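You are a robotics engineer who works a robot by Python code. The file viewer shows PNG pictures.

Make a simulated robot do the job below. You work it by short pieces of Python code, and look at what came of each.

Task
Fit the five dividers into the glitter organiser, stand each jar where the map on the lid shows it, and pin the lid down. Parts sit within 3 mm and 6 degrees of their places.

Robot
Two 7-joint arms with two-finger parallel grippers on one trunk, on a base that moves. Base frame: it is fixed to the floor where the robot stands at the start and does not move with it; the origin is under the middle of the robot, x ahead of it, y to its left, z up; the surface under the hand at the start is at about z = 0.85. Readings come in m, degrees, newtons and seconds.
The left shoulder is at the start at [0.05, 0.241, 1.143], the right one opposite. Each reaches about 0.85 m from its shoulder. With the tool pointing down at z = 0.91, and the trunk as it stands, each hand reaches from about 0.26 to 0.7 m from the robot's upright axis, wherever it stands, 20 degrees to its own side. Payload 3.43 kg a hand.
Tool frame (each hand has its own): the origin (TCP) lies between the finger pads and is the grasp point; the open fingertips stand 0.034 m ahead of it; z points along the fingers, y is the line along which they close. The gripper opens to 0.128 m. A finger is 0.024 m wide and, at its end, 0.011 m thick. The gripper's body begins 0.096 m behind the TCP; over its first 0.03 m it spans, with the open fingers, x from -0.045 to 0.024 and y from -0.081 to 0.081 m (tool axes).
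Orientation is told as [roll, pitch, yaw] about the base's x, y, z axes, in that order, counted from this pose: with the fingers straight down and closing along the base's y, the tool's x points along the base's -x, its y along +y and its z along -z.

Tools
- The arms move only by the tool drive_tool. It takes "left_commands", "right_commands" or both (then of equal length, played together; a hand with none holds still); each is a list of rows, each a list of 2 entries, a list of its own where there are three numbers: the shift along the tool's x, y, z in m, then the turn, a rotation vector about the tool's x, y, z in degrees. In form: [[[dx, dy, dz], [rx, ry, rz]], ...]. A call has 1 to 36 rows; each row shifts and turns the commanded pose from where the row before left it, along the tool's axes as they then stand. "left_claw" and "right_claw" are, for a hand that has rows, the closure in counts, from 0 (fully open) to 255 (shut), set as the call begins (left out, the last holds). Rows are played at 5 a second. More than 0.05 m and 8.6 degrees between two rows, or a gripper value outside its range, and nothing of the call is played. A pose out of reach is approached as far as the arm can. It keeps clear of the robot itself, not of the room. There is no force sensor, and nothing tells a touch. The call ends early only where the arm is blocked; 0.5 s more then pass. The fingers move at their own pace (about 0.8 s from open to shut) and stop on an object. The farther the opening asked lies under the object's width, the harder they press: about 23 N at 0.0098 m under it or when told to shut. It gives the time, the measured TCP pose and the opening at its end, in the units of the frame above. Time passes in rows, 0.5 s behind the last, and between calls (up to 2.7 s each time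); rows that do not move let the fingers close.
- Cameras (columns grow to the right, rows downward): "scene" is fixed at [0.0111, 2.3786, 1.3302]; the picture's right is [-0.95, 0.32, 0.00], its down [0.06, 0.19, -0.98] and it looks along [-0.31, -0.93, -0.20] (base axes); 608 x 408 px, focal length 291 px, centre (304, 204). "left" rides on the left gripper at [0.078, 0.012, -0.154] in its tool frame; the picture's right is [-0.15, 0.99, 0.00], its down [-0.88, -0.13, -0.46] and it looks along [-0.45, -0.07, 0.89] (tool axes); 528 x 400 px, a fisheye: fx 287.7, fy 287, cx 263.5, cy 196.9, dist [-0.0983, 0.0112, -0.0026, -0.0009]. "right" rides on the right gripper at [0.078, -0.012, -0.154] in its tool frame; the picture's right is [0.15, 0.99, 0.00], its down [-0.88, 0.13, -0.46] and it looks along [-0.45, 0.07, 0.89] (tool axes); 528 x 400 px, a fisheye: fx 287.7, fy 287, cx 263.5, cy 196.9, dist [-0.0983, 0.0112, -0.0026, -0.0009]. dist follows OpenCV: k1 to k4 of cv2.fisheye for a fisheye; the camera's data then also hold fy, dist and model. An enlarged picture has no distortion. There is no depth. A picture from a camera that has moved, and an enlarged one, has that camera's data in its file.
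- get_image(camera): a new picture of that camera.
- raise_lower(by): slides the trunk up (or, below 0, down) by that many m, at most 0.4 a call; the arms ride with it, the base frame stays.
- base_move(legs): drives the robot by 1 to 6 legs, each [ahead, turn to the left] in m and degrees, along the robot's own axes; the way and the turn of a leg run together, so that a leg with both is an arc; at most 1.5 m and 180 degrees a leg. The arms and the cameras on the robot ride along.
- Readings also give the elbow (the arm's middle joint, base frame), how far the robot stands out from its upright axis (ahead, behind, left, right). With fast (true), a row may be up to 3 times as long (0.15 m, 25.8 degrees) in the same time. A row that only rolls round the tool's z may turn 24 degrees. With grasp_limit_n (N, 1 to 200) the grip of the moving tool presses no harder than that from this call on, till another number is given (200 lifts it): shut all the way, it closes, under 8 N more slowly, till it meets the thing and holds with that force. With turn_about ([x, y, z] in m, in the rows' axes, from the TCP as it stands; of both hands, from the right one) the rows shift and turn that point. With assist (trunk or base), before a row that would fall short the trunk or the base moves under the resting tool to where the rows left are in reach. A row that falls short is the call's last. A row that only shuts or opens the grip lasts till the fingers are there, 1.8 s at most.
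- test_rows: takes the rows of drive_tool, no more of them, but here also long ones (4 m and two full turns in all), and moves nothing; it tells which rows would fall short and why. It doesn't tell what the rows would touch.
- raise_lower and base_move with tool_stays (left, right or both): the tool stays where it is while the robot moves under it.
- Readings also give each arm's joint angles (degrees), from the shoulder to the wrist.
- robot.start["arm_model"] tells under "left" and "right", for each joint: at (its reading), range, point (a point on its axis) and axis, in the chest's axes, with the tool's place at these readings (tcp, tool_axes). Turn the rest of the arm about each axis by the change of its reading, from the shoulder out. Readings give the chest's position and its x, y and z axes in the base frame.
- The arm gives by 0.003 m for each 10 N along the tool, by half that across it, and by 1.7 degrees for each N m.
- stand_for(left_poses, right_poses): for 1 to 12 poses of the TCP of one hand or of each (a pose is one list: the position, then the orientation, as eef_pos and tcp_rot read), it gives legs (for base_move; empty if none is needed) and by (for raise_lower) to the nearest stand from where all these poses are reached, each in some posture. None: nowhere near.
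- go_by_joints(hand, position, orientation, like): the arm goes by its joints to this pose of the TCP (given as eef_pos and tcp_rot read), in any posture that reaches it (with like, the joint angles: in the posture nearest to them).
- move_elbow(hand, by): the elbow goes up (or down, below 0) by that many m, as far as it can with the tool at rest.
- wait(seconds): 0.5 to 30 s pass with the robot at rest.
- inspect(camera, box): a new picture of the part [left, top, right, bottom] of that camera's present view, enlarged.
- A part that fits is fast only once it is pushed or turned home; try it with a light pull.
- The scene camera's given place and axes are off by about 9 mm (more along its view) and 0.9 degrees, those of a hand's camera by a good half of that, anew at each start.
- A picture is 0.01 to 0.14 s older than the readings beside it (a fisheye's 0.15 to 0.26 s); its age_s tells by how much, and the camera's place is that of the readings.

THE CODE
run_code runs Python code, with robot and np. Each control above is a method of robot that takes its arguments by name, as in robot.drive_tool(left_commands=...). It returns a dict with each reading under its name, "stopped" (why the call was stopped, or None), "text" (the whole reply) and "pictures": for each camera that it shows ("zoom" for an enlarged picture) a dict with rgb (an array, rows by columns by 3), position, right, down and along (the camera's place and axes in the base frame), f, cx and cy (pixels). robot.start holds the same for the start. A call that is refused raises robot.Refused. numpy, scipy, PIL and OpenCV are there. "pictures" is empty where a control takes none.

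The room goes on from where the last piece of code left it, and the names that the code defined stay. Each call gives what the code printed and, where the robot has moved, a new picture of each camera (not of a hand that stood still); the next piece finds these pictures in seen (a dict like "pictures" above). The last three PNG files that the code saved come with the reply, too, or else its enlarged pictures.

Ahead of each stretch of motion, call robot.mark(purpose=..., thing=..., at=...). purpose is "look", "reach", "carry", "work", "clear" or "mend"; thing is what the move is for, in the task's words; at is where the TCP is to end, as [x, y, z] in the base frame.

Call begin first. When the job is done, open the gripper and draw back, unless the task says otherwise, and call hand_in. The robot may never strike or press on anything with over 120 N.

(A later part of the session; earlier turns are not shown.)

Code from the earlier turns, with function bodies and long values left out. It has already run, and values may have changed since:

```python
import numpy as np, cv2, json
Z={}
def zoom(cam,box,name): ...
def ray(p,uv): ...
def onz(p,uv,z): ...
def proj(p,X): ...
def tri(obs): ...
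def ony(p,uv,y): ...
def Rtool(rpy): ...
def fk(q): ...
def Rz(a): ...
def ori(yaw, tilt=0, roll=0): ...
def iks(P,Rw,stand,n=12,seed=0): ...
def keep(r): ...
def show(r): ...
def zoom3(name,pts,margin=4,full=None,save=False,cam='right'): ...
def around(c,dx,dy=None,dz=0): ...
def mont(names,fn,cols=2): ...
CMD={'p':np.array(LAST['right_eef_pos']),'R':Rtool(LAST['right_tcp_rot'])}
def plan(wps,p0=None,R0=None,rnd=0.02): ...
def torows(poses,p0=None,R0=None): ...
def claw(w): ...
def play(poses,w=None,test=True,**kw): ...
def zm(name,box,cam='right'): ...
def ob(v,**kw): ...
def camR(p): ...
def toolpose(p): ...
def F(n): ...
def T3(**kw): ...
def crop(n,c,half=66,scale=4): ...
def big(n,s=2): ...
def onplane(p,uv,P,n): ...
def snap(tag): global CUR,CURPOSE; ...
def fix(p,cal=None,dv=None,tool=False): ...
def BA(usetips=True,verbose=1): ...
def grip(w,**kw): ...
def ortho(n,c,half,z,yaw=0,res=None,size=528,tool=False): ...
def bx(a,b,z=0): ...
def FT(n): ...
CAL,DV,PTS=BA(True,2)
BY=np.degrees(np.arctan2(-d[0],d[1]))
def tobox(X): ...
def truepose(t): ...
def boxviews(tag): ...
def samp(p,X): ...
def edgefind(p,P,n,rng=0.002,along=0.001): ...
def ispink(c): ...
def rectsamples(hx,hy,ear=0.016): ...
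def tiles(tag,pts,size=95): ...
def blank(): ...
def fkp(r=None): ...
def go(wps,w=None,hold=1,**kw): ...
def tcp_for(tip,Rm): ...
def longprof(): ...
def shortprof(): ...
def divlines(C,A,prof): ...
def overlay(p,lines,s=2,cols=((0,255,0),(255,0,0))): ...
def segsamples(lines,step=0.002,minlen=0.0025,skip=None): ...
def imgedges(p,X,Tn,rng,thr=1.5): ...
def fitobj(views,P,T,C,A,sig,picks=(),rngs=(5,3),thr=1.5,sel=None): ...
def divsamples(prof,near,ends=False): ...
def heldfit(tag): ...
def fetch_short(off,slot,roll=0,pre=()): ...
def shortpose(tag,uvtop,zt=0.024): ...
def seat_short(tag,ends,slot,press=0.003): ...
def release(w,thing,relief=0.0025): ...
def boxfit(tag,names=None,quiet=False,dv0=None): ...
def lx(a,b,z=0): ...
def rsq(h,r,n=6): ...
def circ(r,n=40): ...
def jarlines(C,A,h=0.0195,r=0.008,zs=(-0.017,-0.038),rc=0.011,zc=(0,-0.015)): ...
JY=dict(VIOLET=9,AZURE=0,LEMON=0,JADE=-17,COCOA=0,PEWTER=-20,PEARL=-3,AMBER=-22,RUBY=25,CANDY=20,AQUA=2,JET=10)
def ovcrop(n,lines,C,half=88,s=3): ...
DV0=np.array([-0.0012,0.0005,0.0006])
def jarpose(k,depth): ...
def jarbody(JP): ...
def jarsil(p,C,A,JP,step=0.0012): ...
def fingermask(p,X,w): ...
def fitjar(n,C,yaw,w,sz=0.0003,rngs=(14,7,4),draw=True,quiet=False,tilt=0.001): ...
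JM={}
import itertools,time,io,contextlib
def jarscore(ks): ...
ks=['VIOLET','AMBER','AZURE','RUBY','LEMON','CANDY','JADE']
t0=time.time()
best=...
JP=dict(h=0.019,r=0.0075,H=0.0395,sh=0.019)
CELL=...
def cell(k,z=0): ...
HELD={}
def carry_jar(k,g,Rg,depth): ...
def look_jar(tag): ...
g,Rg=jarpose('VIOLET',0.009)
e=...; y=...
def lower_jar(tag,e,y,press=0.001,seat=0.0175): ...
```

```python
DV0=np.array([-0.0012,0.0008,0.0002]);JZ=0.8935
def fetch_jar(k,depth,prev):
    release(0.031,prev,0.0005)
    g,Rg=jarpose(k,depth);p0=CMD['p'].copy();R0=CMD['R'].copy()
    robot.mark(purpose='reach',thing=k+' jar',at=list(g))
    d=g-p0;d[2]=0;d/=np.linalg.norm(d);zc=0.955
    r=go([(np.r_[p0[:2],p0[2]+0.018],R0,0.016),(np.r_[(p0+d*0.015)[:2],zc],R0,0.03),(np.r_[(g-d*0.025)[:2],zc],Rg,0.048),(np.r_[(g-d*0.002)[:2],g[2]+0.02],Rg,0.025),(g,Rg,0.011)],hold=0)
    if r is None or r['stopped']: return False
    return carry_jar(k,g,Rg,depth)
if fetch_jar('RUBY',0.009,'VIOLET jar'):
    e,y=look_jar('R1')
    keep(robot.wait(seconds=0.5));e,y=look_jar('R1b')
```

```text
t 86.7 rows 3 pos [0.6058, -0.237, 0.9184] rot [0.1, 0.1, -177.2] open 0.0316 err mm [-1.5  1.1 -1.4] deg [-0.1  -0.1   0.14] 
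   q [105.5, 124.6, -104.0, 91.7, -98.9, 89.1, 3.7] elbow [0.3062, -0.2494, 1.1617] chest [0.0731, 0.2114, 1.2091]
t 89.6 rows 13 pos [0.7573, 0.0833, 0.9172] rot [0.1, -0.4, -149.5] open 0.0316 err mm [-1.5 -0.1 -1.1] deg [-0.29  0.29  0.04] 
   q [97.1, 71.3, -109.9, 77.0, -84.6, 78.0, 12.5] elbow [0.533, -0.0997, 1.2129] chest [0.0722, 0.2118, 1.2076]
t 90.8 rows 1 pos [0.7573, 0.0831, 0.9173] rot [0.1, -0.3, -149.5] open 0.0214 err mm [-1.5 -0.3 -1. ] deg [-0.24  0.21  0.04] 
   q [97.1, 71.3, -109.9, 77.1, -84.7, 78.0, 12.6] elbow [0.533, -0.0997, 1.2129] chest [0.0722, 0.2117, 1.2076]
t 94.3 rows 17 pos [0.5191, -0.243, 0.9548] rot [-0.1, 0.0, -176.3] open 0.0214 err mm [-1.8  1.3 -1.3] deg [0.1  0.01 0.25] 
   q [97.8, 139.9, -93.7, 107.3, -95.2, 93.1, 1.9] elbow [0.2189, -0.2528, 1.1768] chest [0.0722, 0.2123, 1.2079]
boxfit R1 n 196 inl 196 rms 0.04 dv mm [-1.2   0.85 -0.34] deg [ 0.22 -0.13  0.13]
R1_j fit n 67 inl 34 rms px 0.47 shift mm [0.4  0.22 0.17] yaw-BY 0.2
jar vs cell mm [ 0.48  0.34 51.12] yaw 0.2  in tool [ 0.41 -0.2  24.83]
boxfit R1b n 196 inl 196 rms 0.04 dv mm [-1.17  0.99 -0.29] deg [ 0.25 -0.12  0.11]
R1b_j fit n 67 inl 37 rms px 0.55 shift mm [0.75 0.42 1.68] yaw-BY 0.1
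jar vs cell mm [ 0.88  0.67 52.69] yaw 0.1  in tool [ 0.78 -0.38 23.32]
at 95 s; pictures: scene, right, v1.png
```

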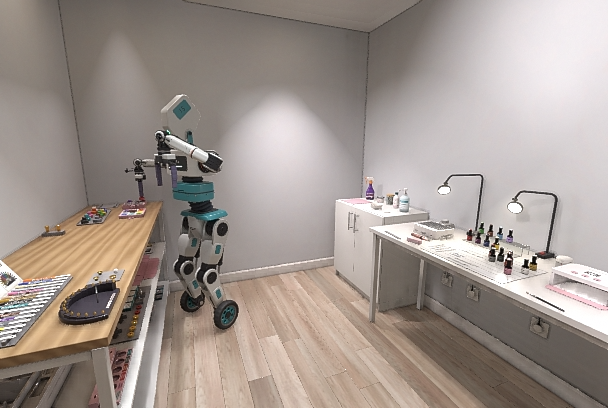

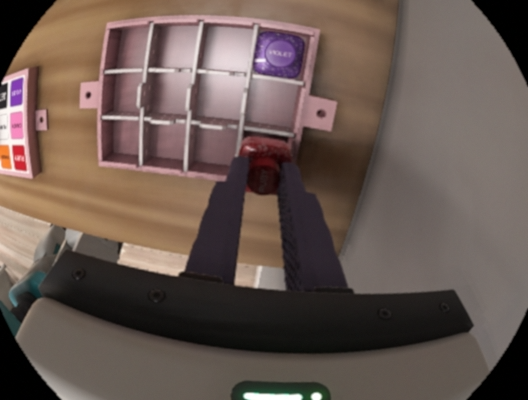

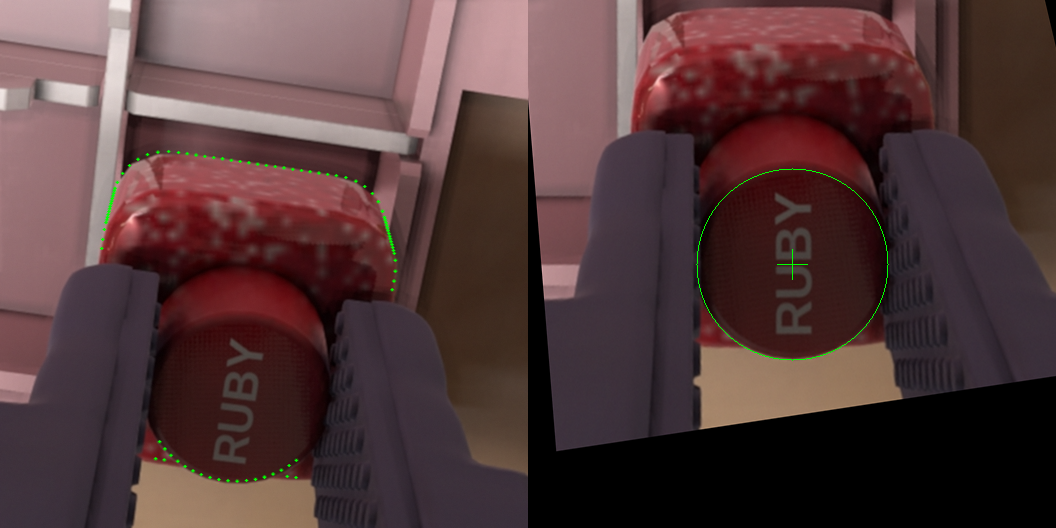

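```python
def look_jar(tag,zt=None):
    snap(tag);boxfit(tag);zm(tag+'_j',[222,112,314,204]);p_,R__=truepose(tag)
    C0=p_+R__[:,2]*(0.034-HELD['depth']-0.001);yaw=np.degrees(np.arctan2(-R__[1,0],-R__[0,0]))+180
    yaw=(yaw-BY+45)%90-45+BY
    C,y,im=fitjar(tag+'_j',C0,yaw,HELD['w'],sz=0.00003);e=tobox(C)-tobox(cell(HELD['k']));HELD['tool']=R__.T@(C-p_)
    print('jar vs cell mm',np.round(e*1000,2),'yaw %.1f'%(y-BY),' in tool',np.round(HELD['tool']*1000,2))
    o=ortho(tag+'_j',C,0.03,C[2],BY).copy();cv2.drawMarker(o,(264,264),(0,255,0),cv2.MARKER_CROSS,30);cv2.circle(o,(264,264),int(264*11/30),(0,255,0),1)
    mont([im,o],'v1.png');return e,y-BY
def lower_jar(tag,e,y,press=0.0012,seat=0.0165):
    Rq=Rz(-y)@CMD['R'];t2=CMD['p']-Rz(BY)@np.array([e[0],e[1],0]);dz=e[2]-seat+press
    r=go([(t2-[0,0,0.005],Rq,0.007),(t2-[0,0,dz],Rq,0.008)],hold=2)
    snap(tag);boxfit(tag);zm(tag+'_j',[222,112,314,204]);p_,R__=truepose(tag)
    C=p_+R__@HELD['tool'];e=tobox(C)-tobox(cell(HELD['k']));print('seated at mm',np.round(e*1000,2))
    o=ortho(tag+'_j',C,0.03,C[2],BY).copy();cv2.drawMarker(o,(264,264),(0,255,0),cv2.MARKER_CROSS,30);cv2.circle(o,(264,264),int(264*11/30),(0,255,0),1)
    mont([Z[tag+'_j']['rgb'],o],'v2.png');return e
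e,y=look_jar('R1c')
lower_jar('R2',e,y*0.8,0.002)
```

```text
boxfit R1c n 196 inl 196 rms 0.04 dv mm [-1.17  0.99 -0.29] deg [ 0.25 -0.12  0.11]
R1c_j fit n 83 inl 51 rms px 0.42 shift mm [0.07 0.17 0.  ] yaw-BY 0.5
jar vs cell mm [ 0.18  0.46 52.01] yaw 0.5  in tool [ 0.08 -0.17 24.  ]
t 96.5 rows 8 pos [0.5204, -0.2427, 0.9183] rot [-0.1, -0.1, -176.8] open 0.0214 err mm [-0.3  2.  -0.2] deg [0.09 0.11 0.15] 
   q [99.8, 140.0, -100.4, 106.2, -98.3, 88.3, 2.1] elbow [0.2223, -0.2521, 1.1634] chest [0.072, 0.2125, 1.2082]
boxfit R2 n 208 inl 208 rms 0.04 dv mm [-0.72  0.53  1.48] deg [ 0.14 -0.12  0.01]
seated at mm [ 0.42 -0.53 16.27]
at 97 s; pictures: scene, right, v1.png, v2.png
```

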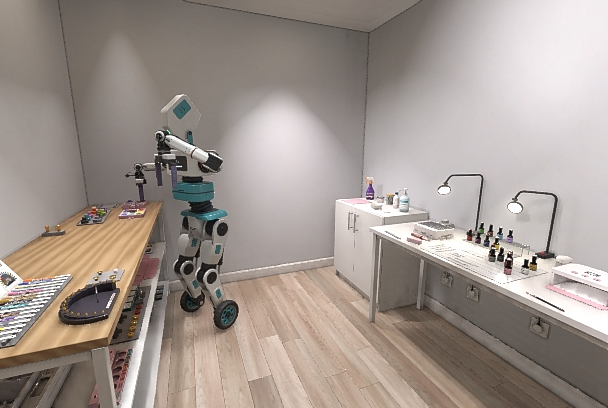

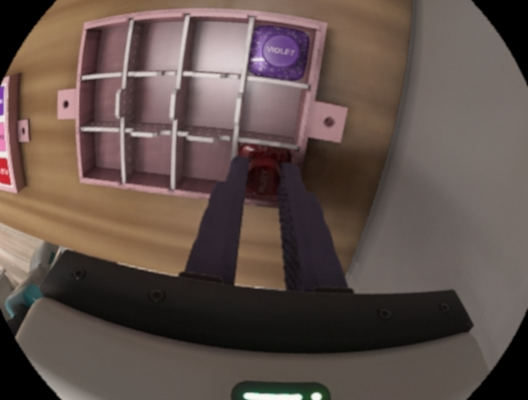

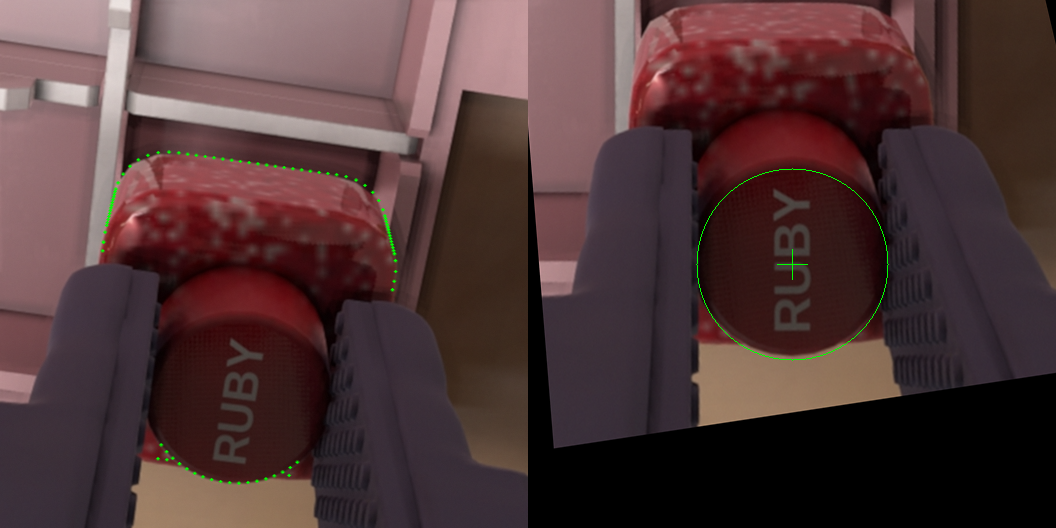

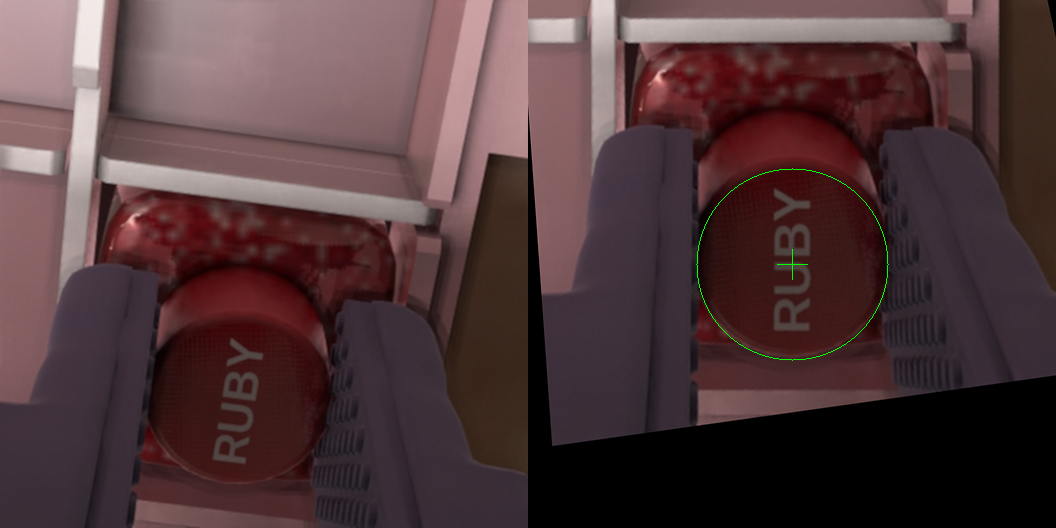

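```python
JP=dict(h=0.019,r=0.0075,H=0.0388,sh=0.0185)
if fetch_jar('CANDY',0.0058,'RUBY jar'):
    e,y=look_jar('C1')
```

```text
t 97.9 rows 3 pos [0.5197, -0.2448, 0.9178] rot [-0.1, 0.0, -176.8] open 0.0314 err mm [-1.  -0.1 -1.2] deg [0.1  0.01 0.15] 
   q [99.8, 140.0, -100.5, 106.3, -98.4, 88.2, 2.1] elbow [0.2223, -0.2521, 1.1634] chest [0.0722, 0.2123, 1.2082]
t 101.4 rows 15 pos [0.762, 0.1463, 0.92] rot [0.0, -0.1, -155.5] open 0.0314 err mm [-2.3  1.6 -1.5] deg [-0.04  0.09  0.14] 
   q [94.4, 62.8, -106.2, 73.2, -84.4, 78.9, 23.3] elbow [0.5529, -0.0589, 1.2113] chest [0.072, 0.2104, 1.2057]
t 102.1 rows 1 pos [0.7621, 0.1461, 0.92] rot [0.0, -0.1, -155.5] open 0.0216 err mm [-2.2  1.4 -1.5] deg [-0.04  0.09  0.14] 
   q [94.4, 62.8, -106.2, 73.3, -84.5, 78.9, 23.3] elbow [0.5529, -0.0589, 1.2113] chest [0.072, 0.2103, 1.2057]
t 105.6 rows 17 pos [0.5635, -0.2407, 0.9581] rot [0.1, -0.2, -176.3] open 0.0216 err mm [-1.3  0.9 -1.2] deg [-0.11  0.19  0.25] 
   q [99.5, 131.5, -94.4, 100.2, -95.9, 94.0, 3.3] elbow [0.2656, -0.2546, 1.175] chest [0.073, 0.2118, 1.209]
boxfit C1 n 161 inl 161 rms 0.03 dv mm [-0.17  1.1  -0.33] deg [-0.07  0.09  0.16]
C1_j fit n 84 inl 59 rms px 0.57 shift mm [-0.8  -0.22  0.01] yaw-BY 1.0
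jar vs cell mm [ 0.19  0.04 51.98] yaw 1.0  in tool [-0.81  0.17 27.19]
at 106 s; pictures: scene, right, v1.png
```

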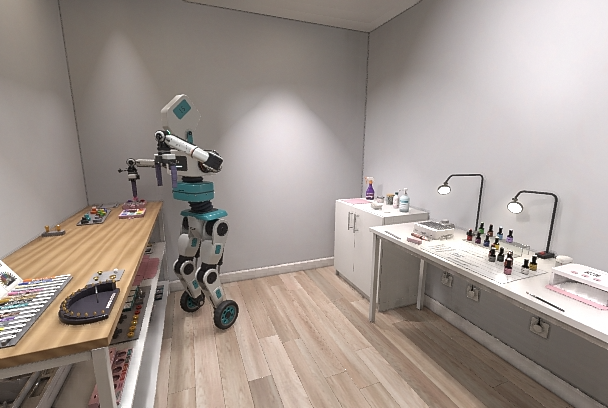

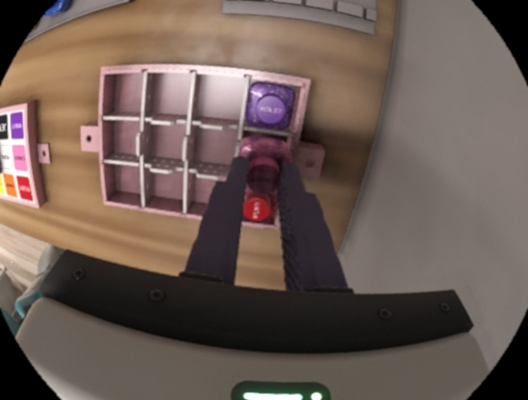

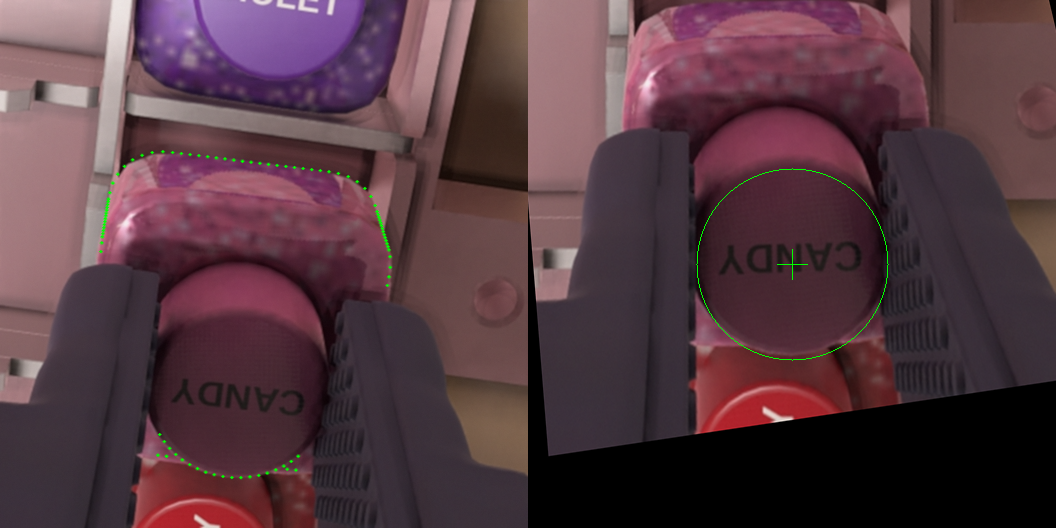

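```python
DV0=np.array([-0.0008,0.0008,0.0000])
e2=lower_jar('C2',e+[0.0003,0,0],y*0.8,0.001)
if e2[2]<0.0185:
    # the farther jars, measured again from the stored views
    for k,n in [('JET','d_jarsA'),('AQUA','d_jarsA'),('COCOA','d_jarsA'),('PEWTER','d_jarsA')]:
        C,yy,_=fitjar(n,[PTS[k][0],PTS[k][1],JZ],BY+JY[k],0.128,sz=0.00003);JY[k]=yy-BY
    if fetch_jar('JET',0.009,'CANDY jar'): e,y=look_jar('J1')
```

```text
t 107.3 rows 8 pos [0.5645, -0.2405, 0.9212] rot [-0.1, -0.1, -177.2] open 0.0216 err mm [ 0.2  1.2 -1.6] deg [0.1  0.1  0.13] 
   q [100.7, 131.9, -100.3, 99.5, -97.3, 89.0, 3.6] elbow [0.2624, -0.2542, 1.1695] chest [0.0734, 0.2117, 1.2053]
boxfit C2 n 174 inl 174 rms 0.04 dv mm [-0.67  0.96  0.57] deg [ 0.14 -0.02  0.1 ]
seated at mm [-0.75 -0.   16.4 ]
d_jarsA fit n 137 inl 105 rms px 0.61 shift mm [0.58 0.27 0.  ] yaw-BY 16.3
d_jarsA fit n 153 inl 133 rms px 0.58 shift mm [0.09 0.15 0.  ] yaw-BY 4.8
d_jarsA fit n 156 inl 98 rms px 0.64 shift mm [0.33 0.55 0.  ] yaw-BY -0.4
d_jarsA fit n 162 inl 112 rms px 0.58 shift mm [ 0.16 -0.43 -0.  ] yaw-BY -25.1
t 108.5 rows 3 pos [0.5643, -0.2404, 0.9212] rot [-0.1, -0.1, -177.2] open 0.0314 err mm [-0.   1.3 -2.1] deg [0.1  0.1  0.13] 
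   q [100.6, 131.9, -100.3, 99.5, -97.3, 88.9, 3.6] elbow [0.2624, -0.2542, 1.1695] chest [0.0733, 0.2118, 1.2053]
t 112.3 rows 17 pos [0.7371, 0.2995, 0.9179] rot [0.1, -0.1, -160.1] open 0.0314 err mm [-2.   1.9 -0.6] deg [-0.13  0.06  0.18] 
   q [92.5, 41.5, -104.8, 64.1, -82.5, 79.1, 40.0] elbow [0.5723, 0.0522, 1.2081] chest [0.0727, 0.2125, 1.2021]
t 113.1 rows 1 pos [0.7371, 0.2994, 0.9177] rot [0.1, -0.1, -160.1] open 0.0209 err mm [-2.   1.8 -0.8] deg [-0.13  0.06  0.18] 
   q [92.5, 41.5, -104.8, 64.2, -82.6, 79.1, 40.1] elbow [0.5728, 0.0532, 1.2101] chest [0.0727, 0.2125, 1.202]
t 117.0 rows 19 pos [0.6054, -0.1949, 0.9546] rot [-0.2, -0.1, -176.4] open 0.0209 err mm [-0.3  0.1 -1.7] deg [0.19 0.11 0.15] 
   q [105.7, 123.4, -97.5, 99.5, -97.4, 97.0, 10.9] elbow [0.3105, -0.2507, 1.1573] chest [0.0721, 0.2111, 1.2018]
boxfit J1 n 131 inl 131 rms 0.04 dv mm [-0.4   0.15  0.36] deg [ 0.24 -0.09  0.08]
J1_j fit n 65 inl 39 rms px 0.53 shift mm [ 1.08 -1.13  0.  ] yaw-BY 7.7
jar vs cell mm [ 1.41 -1.76 52.86] yaw 7.7  in tool [ 1.    1.19 24.  ]
at 117 s; pictures: scene, right, v2.png, v1.png
```

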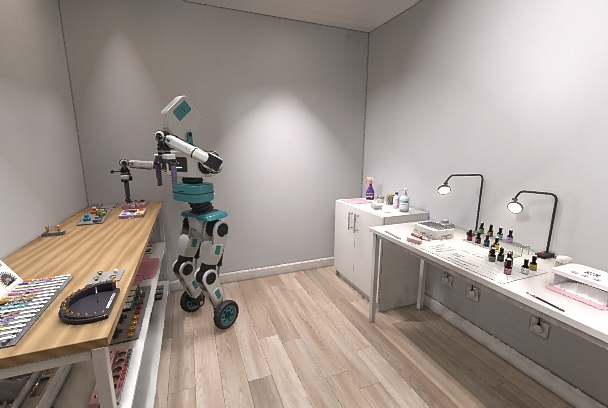

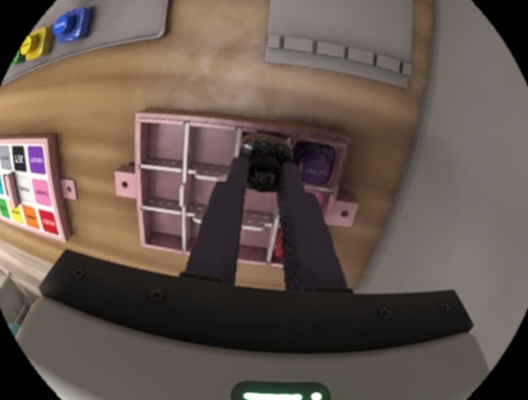

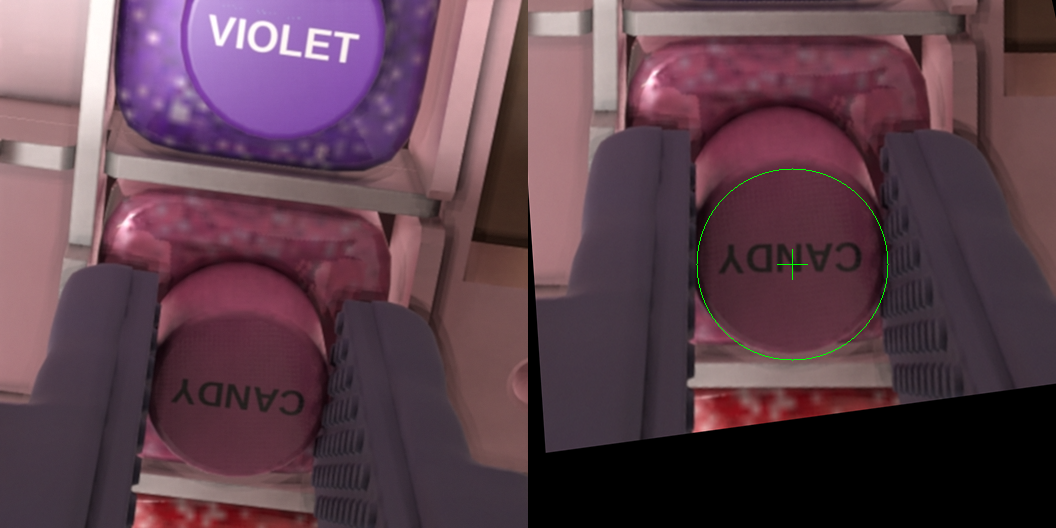

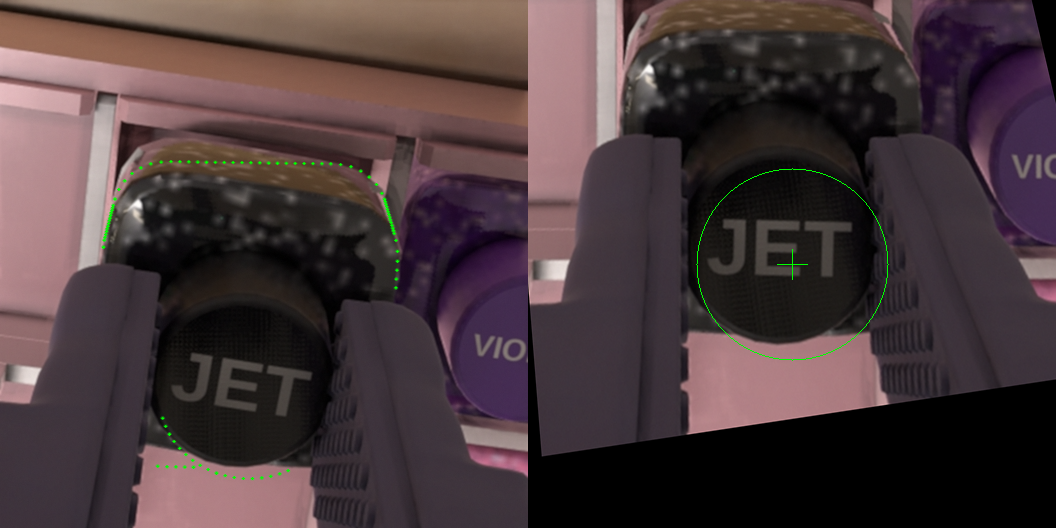

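```python
p_,R__=truepose('J1');ims=[]
for z,x in((0.024,0.0027),(0.026,0.0019),(0.028,0.001),(0.030,0.0002)):
    C,yy,im=fitjar('J1_j',p_+R__@[x,0,z],BY-1,0.0209,sz=0.00003,rngs=(6,4));print('  tool',np.round(R__.T@(C-p_)*1000,2));ims.append(im)
mont(ims,'v1.png')
C=p_+R__@[0.0027,0,0.024]
mont([ortho('J1_j',C,0.015,C[2],BY),ortho('d_jarsA',PTS['JET'],0.015,0.8934,BY+15)],'v2.png')
```

```text
J1_j fit n 87 inl 39 rms px 0.45 shift mm [-0.28  0.08 -0.  ] yaw-BY -0.9
  tool [ 2.43 -0.1  24.  ]
J1_j fit n 88 inl 39 rms px 0.54 shift mm [-0.56 -0.07 -0.  ] yaw-BY -0.7
  tool [ 1.33  0.04 26.  ]
J1_j fit n 83 inl 50 rms px 0.52 shift mm [-0.76 -0.18  0.  ] yaw-BY -0.3
  tool [ 0.23  0.13 27.99]
J1_j fit n 81 inl 46 rms px 0.58 shift mm [-1.08 -0.21  0.01] yaw-BY 0.3
  tool [-0.89  0.14 29.99]
at 117 s; pictures: v1.png, v2.png
```

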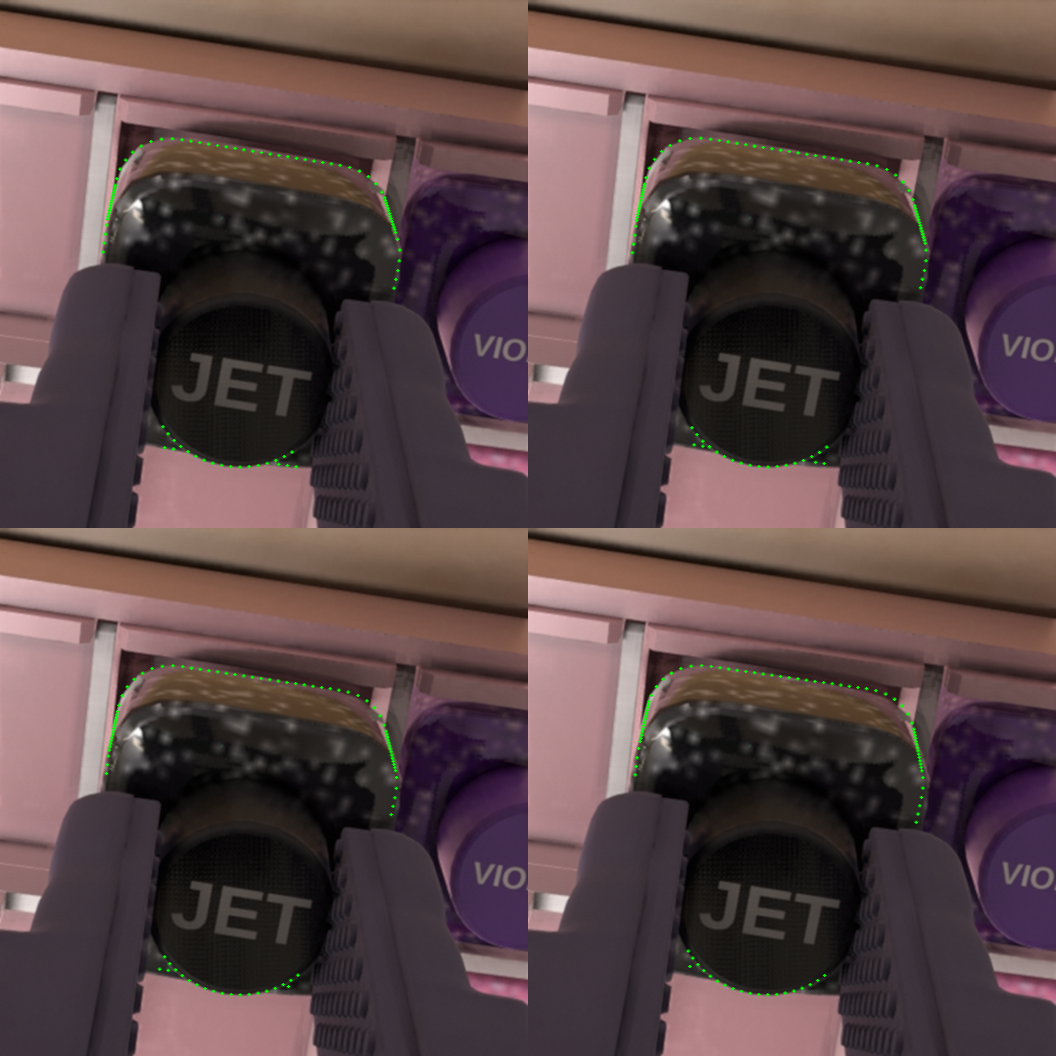

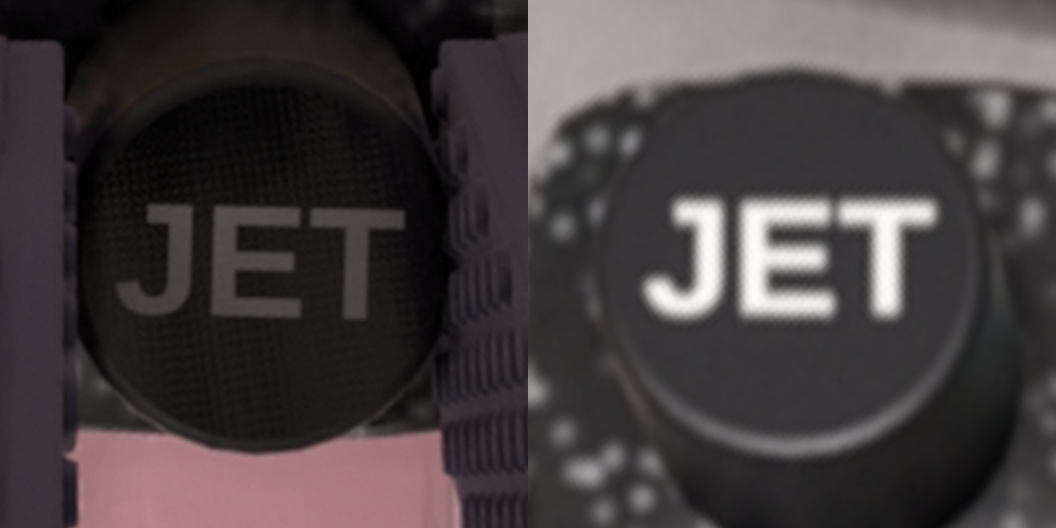

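```python
HELD['tool']=np.array([0.0013,0,0.026]);e=tobox(p_+R__@HELD['tool'])-tobox(cell('JET'));print(e*1000)
e2=lower_jar('J2',e,-0.6,0.0025)
```

```text
[ 1.7087 -0.5649 50.8635]
t 118.7 rows 8 pos [0.6029, -0.1937, 0.92] rot [-0.1, -0.1, -175.9] open 0.0209 err mm [-1.   0.9  0.6] deg [0.09 0.11 0.05] 
   q [107.5, 124.4, -105.0, 99.4, -99.6, 91.3, 10.3] elbow [0.3092, -0.2497, 1.1511] chest [0.0719, 0.2121, 1.2061]
boxfit J2 n 142 inl 142 rms 0.03 dv mm [-0.97  0.42  1.33] deg [ 0.2  -0.13 -0.08]
seated at mm [-0.53  0.3  14.97]
at 119 s; pictures: scene, right, v2.png
```

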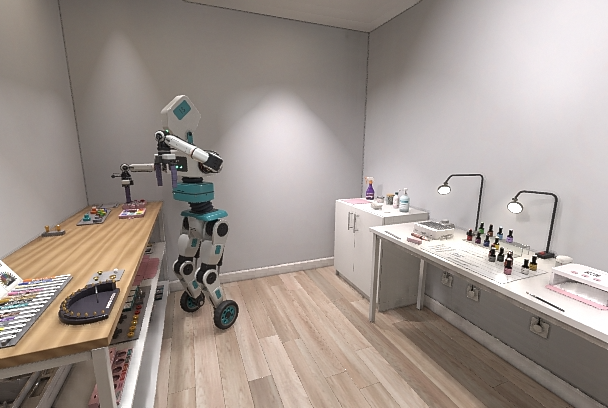

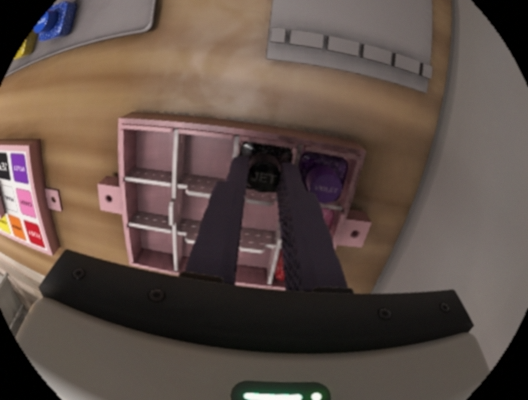

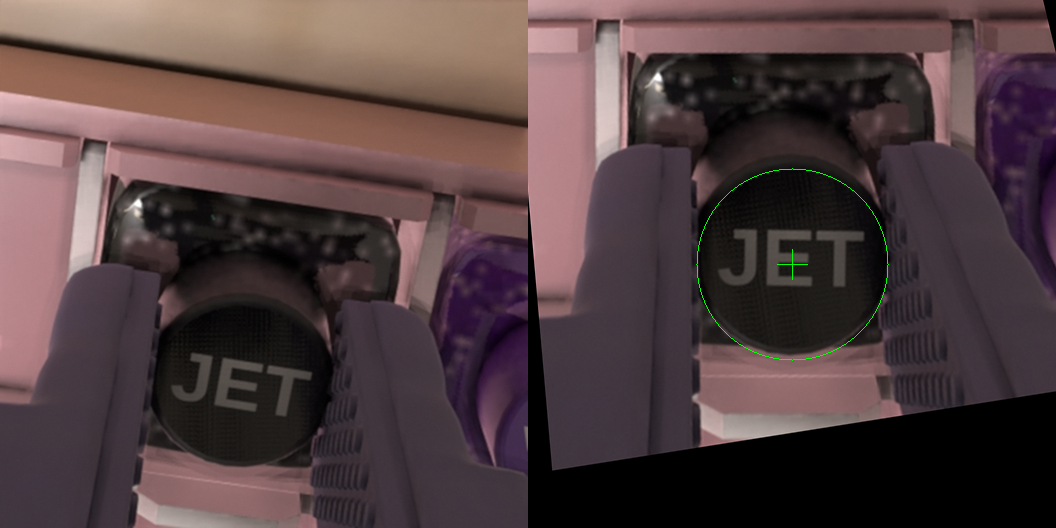

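```python
def jarcost(n,C,y,w):
    p=F(n);A=Rz(y);P,T=jarsil(p,C,A,JP);m=fingermask(p,C+P@A.T,w);ok,uv,nn=imgedges(p,C+P[m]@A.T,T[m]@A.T,5,0.6)
    e=((proj(p,C+P[m]@A.T)-uv)*nn).sum(1);return np.mean(np.where(ok,np.minimum(abs(e),2.5),2.5))
def look_jar(tag):
    snap(tag);boxfit(tag);zm(tag+'_j',[222,112,314,204]);p_,R__=truepose(tag)
    yaw=np.degrees(np.arctan2(-R__[1,0],-R__[0,0]))+180;yaw=(yaw-BY+45)%90-45+BY;res=[]
    for x in(-0.002,-0.001,0,0.001,0.002,0.003):
        C,y,im=fitjar(tag+'_j',p_+R__@[x,0,0.034-HELD['depth']-0.0008],yaw,HELD['w'],sz=0.00003,rngs=(7,4),quiet=True)
        t=R__.T@(C-p_);res.append((jarcost(tag+'_j',C,y,HELD['w'])+abs(t[1])*300,C,y,im))
    c,C,y,im=min(res,key=lambda a:a[0]);t=R__.T@(C-p_);t[1]*=0.5;t[0]+=0.0003;C=p_+R__@t;HELD['tool']=t
    e=tobox(C)-tobox(cell(HELD['k']))
    print('cost %.2f jar vs cell mm'%c,np.round(e*1000,2),'yaw %.1f'%(y-BY),' in tool',np.round(t*1000,2))
    o=ortho(tag+'_j',C,0.03,C[2],BY).copy();cv2.drawMarker(o,(264,264),(0,255,0),cv2.MARKER_CROSS,30);cv2.circle(o,(264,264),int(264*11/30),(0,255,0),1)
    mont([im,o],'v1.png');return e,y-BY
if fetch_jar('AMBER',0.009,'JET jar'): e,y=look_jar('A1')
```

```text
t 119.9 rows 3 pos [0.6034, -0.1926, 0.9191] rot [-0.1, -0.1, -175.9] open 0.0311 err mm [-0.5  2.  -0.8] deg [0.09 0.11 0.05] 
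   q [107.5, 124.4, -105.1, 99.5, -99.6, 91.1, 10.5] elbow [0.3092, -0.2497, 1.1511] chest [0.0722, 0.2119, 1.206]
t 122.6 rows 11 pos [0.7708, 0.027, 0.9184] rot [0.1, 0.0, 162.2] open 0.0311 err mm [-0.8  2.5 -0.1] deg [-0.1   0.03  0.07] 
   q [100.2, 76.3, -112.6, 73.6, -84.1, 78.6, 52.2] elbow [0.5144, -0.1234, 1.2121] chest [0.0718, 0.2118, 1.2042]
t 123.3 rows 1 pos [0.7708, 0.0271, 0.9185] rot [0.1, 0.0, 162.2] open 0.0215 err mm [-0.8  2.6  0. ] deg [-0.1   0.03  0.07] 
   q [100.2, 76.3, -112.5, 73.6, -84.1, 78.6, 52.2] elbow [0.5144, -0.1234, 1.2121] chest [0.0719, 0.2118, 1.2042]
t 126.4 rows 15 pos [0.5183, -0.2002, 0.956] rot [0.3, 0.0, -176.5] open 0.0214 err mm [ 0.5  0.1 -0.3] deg [-0.3  -0.02  0.05] 
   q [96.8, 139.2, -93.6, 115.4, -94.5, 93.1, 10.9] elbow [0.2238, -0.2528, 1.1789] chest [0.0721, 0.2127, 1.2045]
boxfit A1 n 180 inl 180 rms 0.03 dv mm [ 0.35 -0.06 -0.07] deg [-0.07 -0.14 -0.06]
cost 1.56 jar vs cell mm [ 1.99 -0.84 52.24] yaw 0.1  in tool [ 0.83 -0.12 24.2 ]
at 126 s; pictures: scene, right, v1.png
```

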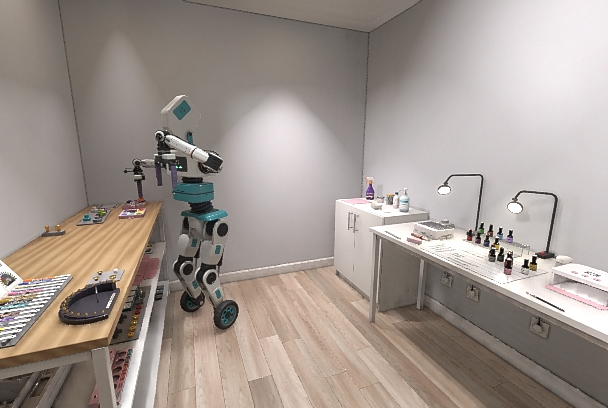

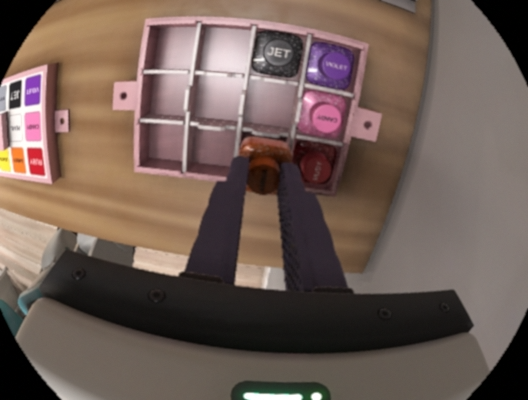

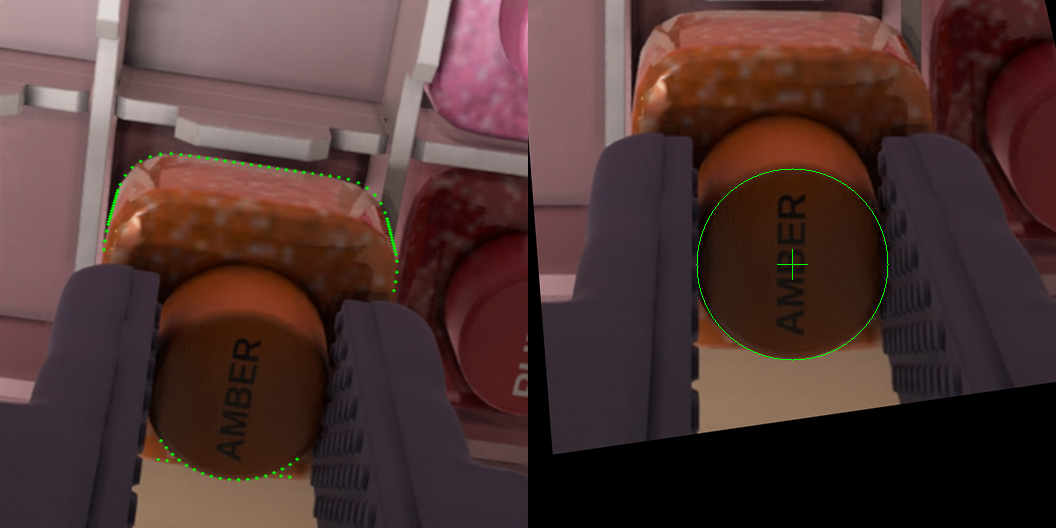

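```python
DVM=np.array([-0.0009,0.0008,0])
def eff(e,tag,k=0.6):
    d=Rz(BY).T@(DVM-DV[tag][:3]);return e+k*np.array([d[0],d[1],0])
e2=lower_jar('A2',eff(e,'A1'),y*0.8,0.0015)
if e2[2]<0.0185:
    if fetch_jar('PEARL',0.0062,'AMBER jar'): e,y=look_jar('P1')
```

```text
t 128.1 rows 8 pos [0.5175, -0.1993, 0.9218] rot [0.3, 0.0, -176.5] open 0.0215 err mm [1.  0.8 2.8] deg [-0.3  -0.02  0.15] 
   q [97.8, 139.5, -100.1, 115.0, -97.7, 88.0, 10.8] elbow [0.2216, -0.2521, 1.1691] chest [0.0725, 0.2119, 1.2033]
boxfit A2 n 168 inl 168 rms 0.04 dv mm [0.61 0.78 2.51] deg [-0.15 -0.24  0.1 ]
seated at mm [ 1.07  0.22 17.58]
t 129.3 rows 3 pos [0.517, -0.198, 0.9186] rot [0.2, 0.1, -176.5] open 0.0314 err mm [ 0.5  2.1 -0.9] deg [-0.19 -0.11  0.15] 
   q [97.9, 139.6, -100.4, 115.1, -97.9, 87.8, 10.9] elbow [0.224, -0.2529, 1.17] chest [0.0728, 0.2116, 1.2032]
t 132.1 rows 12 pos [0.7875, -0.0256, 0.9198] rot [0.1, -0.1, 179.1] open 0.0314 err mm [ 0.2  2.8 -1.5] deg [-0.1   0.1   0.49] 
   q [89.6, 78.5, -99.5, 65.5, -86.1, 81.1, 25.9] elbow [0.5087, -0.1294, 1.2003] chest [0.0717, 0.2115, 1.2057]
t 132.9 rows 1 pos [0.7872, -0.0277, 0.9206] rot [0.0, -0.1, 178.5] open 0.021 err mm [-0.1  0.7 -0.7] deg [ 0.    0.1  -0.11] 
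   q [89.7, 78.6, -99.4, 65.6, -86.1, 81.3, 26.4] elbow [0.5116, -0.1327, 1.2031] chest [0.0717, 0.2115, 1.2057]
t 135.8 rows 14 pos [0.5613, -0.1957, 0.9582] rot [0.1, -0.1, -176.6] open 0.021 err mm [-0.4  2.  -0.9] deg [-0.11  0.09 -0.05] 
   q [97.9, 130.9, -93.7, 108.2, -94.4, 93.9, 12.0] elbow [0.2686, -0.255, 1.1768] chest [0.072, 0.2112, 1.2032]
boxfit P1 n 168 inl 168 rms 0.04 dv mm [-0.41  0.81 -0.03] deg [-0.08 -0.05 -0.08]
cost 1.29 jar vs cell mm [ 0.16 -0.05 52.27] yaw -0.6  in tool [-0.25 -0.01 27.  ]
at 136 s; pictures: scene, right, v2.png, v1.png
```

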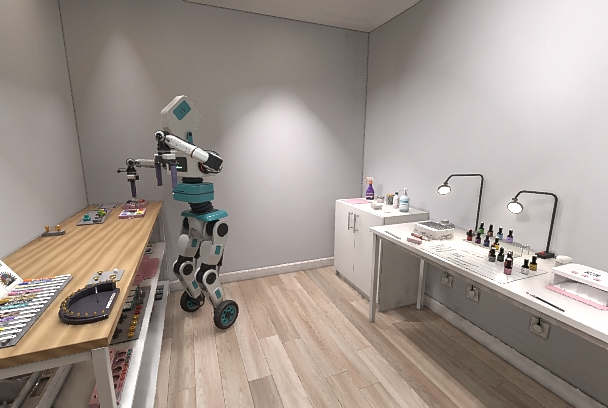

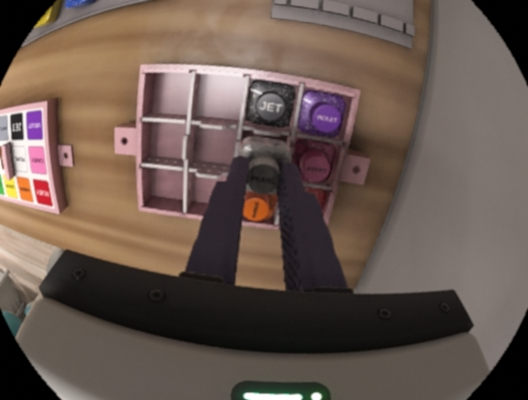

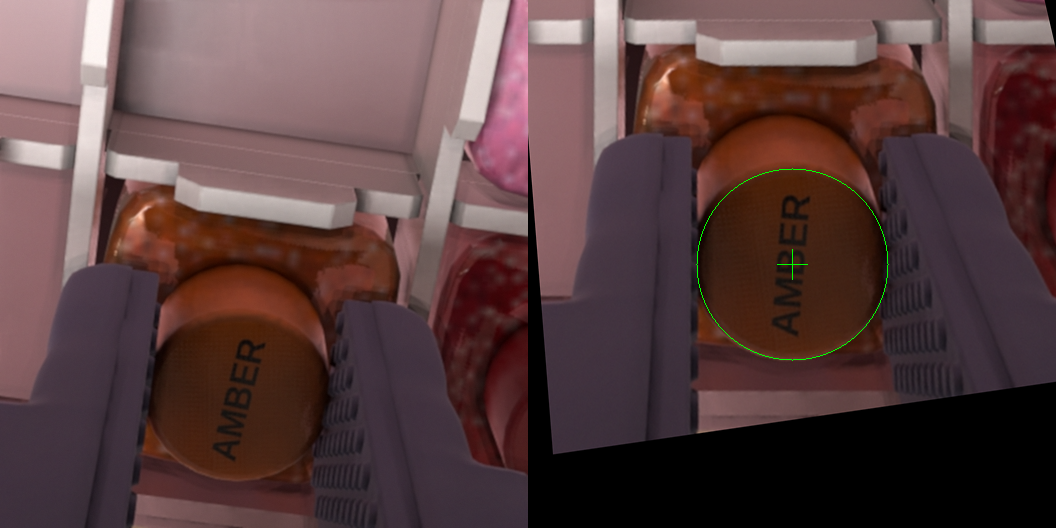

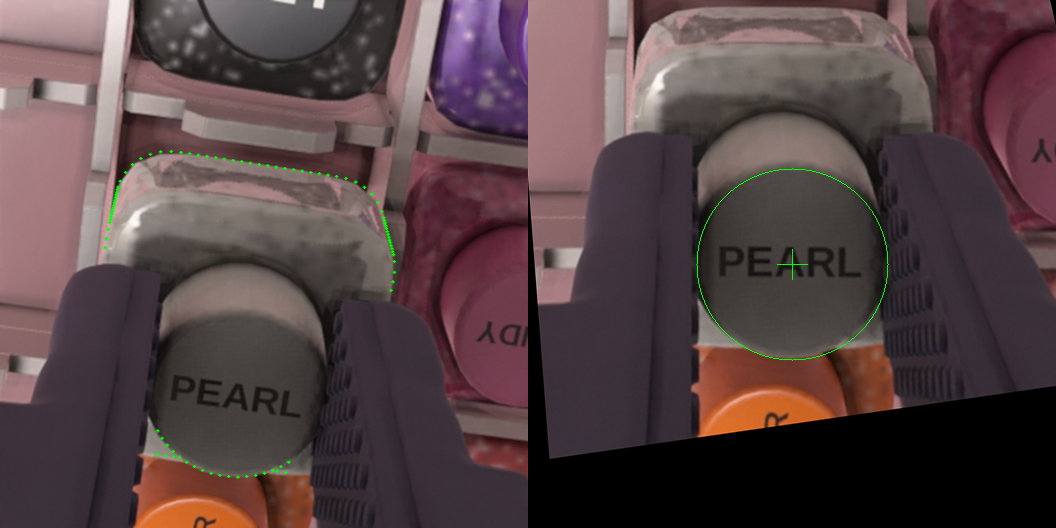

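```python
e2=lower_jar('P2',eff(e,'P1',0.4),y*0.8,0.0005)
PTS['PEWTER']=PTS['PEWTER']+[0.001,0,0];PTS['AQUA']=PTS['AQUA']+[0.0008,0,0];PTS['COCOA']=PTS['COCOA']+[0.0008,0,0]
if e2[2]<0.019:
    if fetch_jar('PEWTER',0.009,'PEARL jar'): e,y=look_jar('W1')
```

```text
t 137.5 rows 8 pos [0.5614, -0.1957, 0.9236] rot [0.2, 0.0, -176.0] open 0.021 err mm [-0.4  1.9  0.8] deg [-0.2  -0.01  0.03] 
   q [98.9, 131.1, -100.5, 107.6, -96.9, 88.4, 11.4] elbow [0.2643, -0.2561, 1.1708] chest [0.0717, 0.2114, 1.2033]
boxfit P2 n 178 inl 178 rms 0.04 dv mm [-0.5   1.    1.16] deg [-0.11 -0.09 -0.12]
seated at mm [ 0.14  0.18 17.19]
t 138.5 rows 3 pos [0.5624, -0.198, 0.9225] rot [0.2, 0.0, -176.0] open 0.0311 err mm [ 0.6 -0.4 -0.8] deg [-0.2  -0.01  0.03] 
   q [99.0, 130.9, -100.6, 107.4, -96.9, 88.2, 11.4] elbow [0.2689, -0.2554, 1.1705] chest [0.072, 0.2113, 1.2032]
t 142.1 rows 16 pos [0.6737, 0.2926, 0.9166] rot [0.2, 0.0, 158.5] open 0.0311 err mm [-2.4  1.4 -1.9] deg [-0.19  0.07  0.16] 
   q [91.7, 48.6, -101.4, 83.9, -87.8, 80.3, 94.8] elbow [0.5672, 0.0174, 1.2069] chest [0.073, 0.2115, 1.2023]
t 142.9 rows 1 pos [0.6732, 0.293, 0.9179] rot [0.2, 0.0, 158.5] open 0.0212 err mm [-2.9  1.8 -0.6] deg [-0.19  0.07  0.16] 
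   q [91.8, 48.6, -101.3, 84.0, -87.7, 80.4, 94.8] elbow [0.5698, 0.0153, 1.2053] chest [0.073, 0.2115, 1.2023]
t 146.6 rows 18 pos [0.602, -0.1497, 0.9542] rot [0.1, -0.3, -176.3] open 0.0211 err mm [-1.   1.4 -2.1] deg [-0.12  0.29  0.25] 
   q [99.6, 121.2, -97.4, 106.4, -94.6, 92.4, 19.9] elbow [0.3199, -0.2488, 1.1788] chest [0.0739, 0.2128, 1.2077]
boxfit W1 n 140 inl 140 rms 0.05 dv mm [-0.59  0.7  -0.59] deg [-0.01 -0.05  0.15]
cost 1.41 jar vs cell mm [ 2.06 -0.07 51.72] yaw 1.5  in tool [ 1.84 -0.04 24.19]
at 147 s; pictures: scene, right, v2.png, v1.png
```

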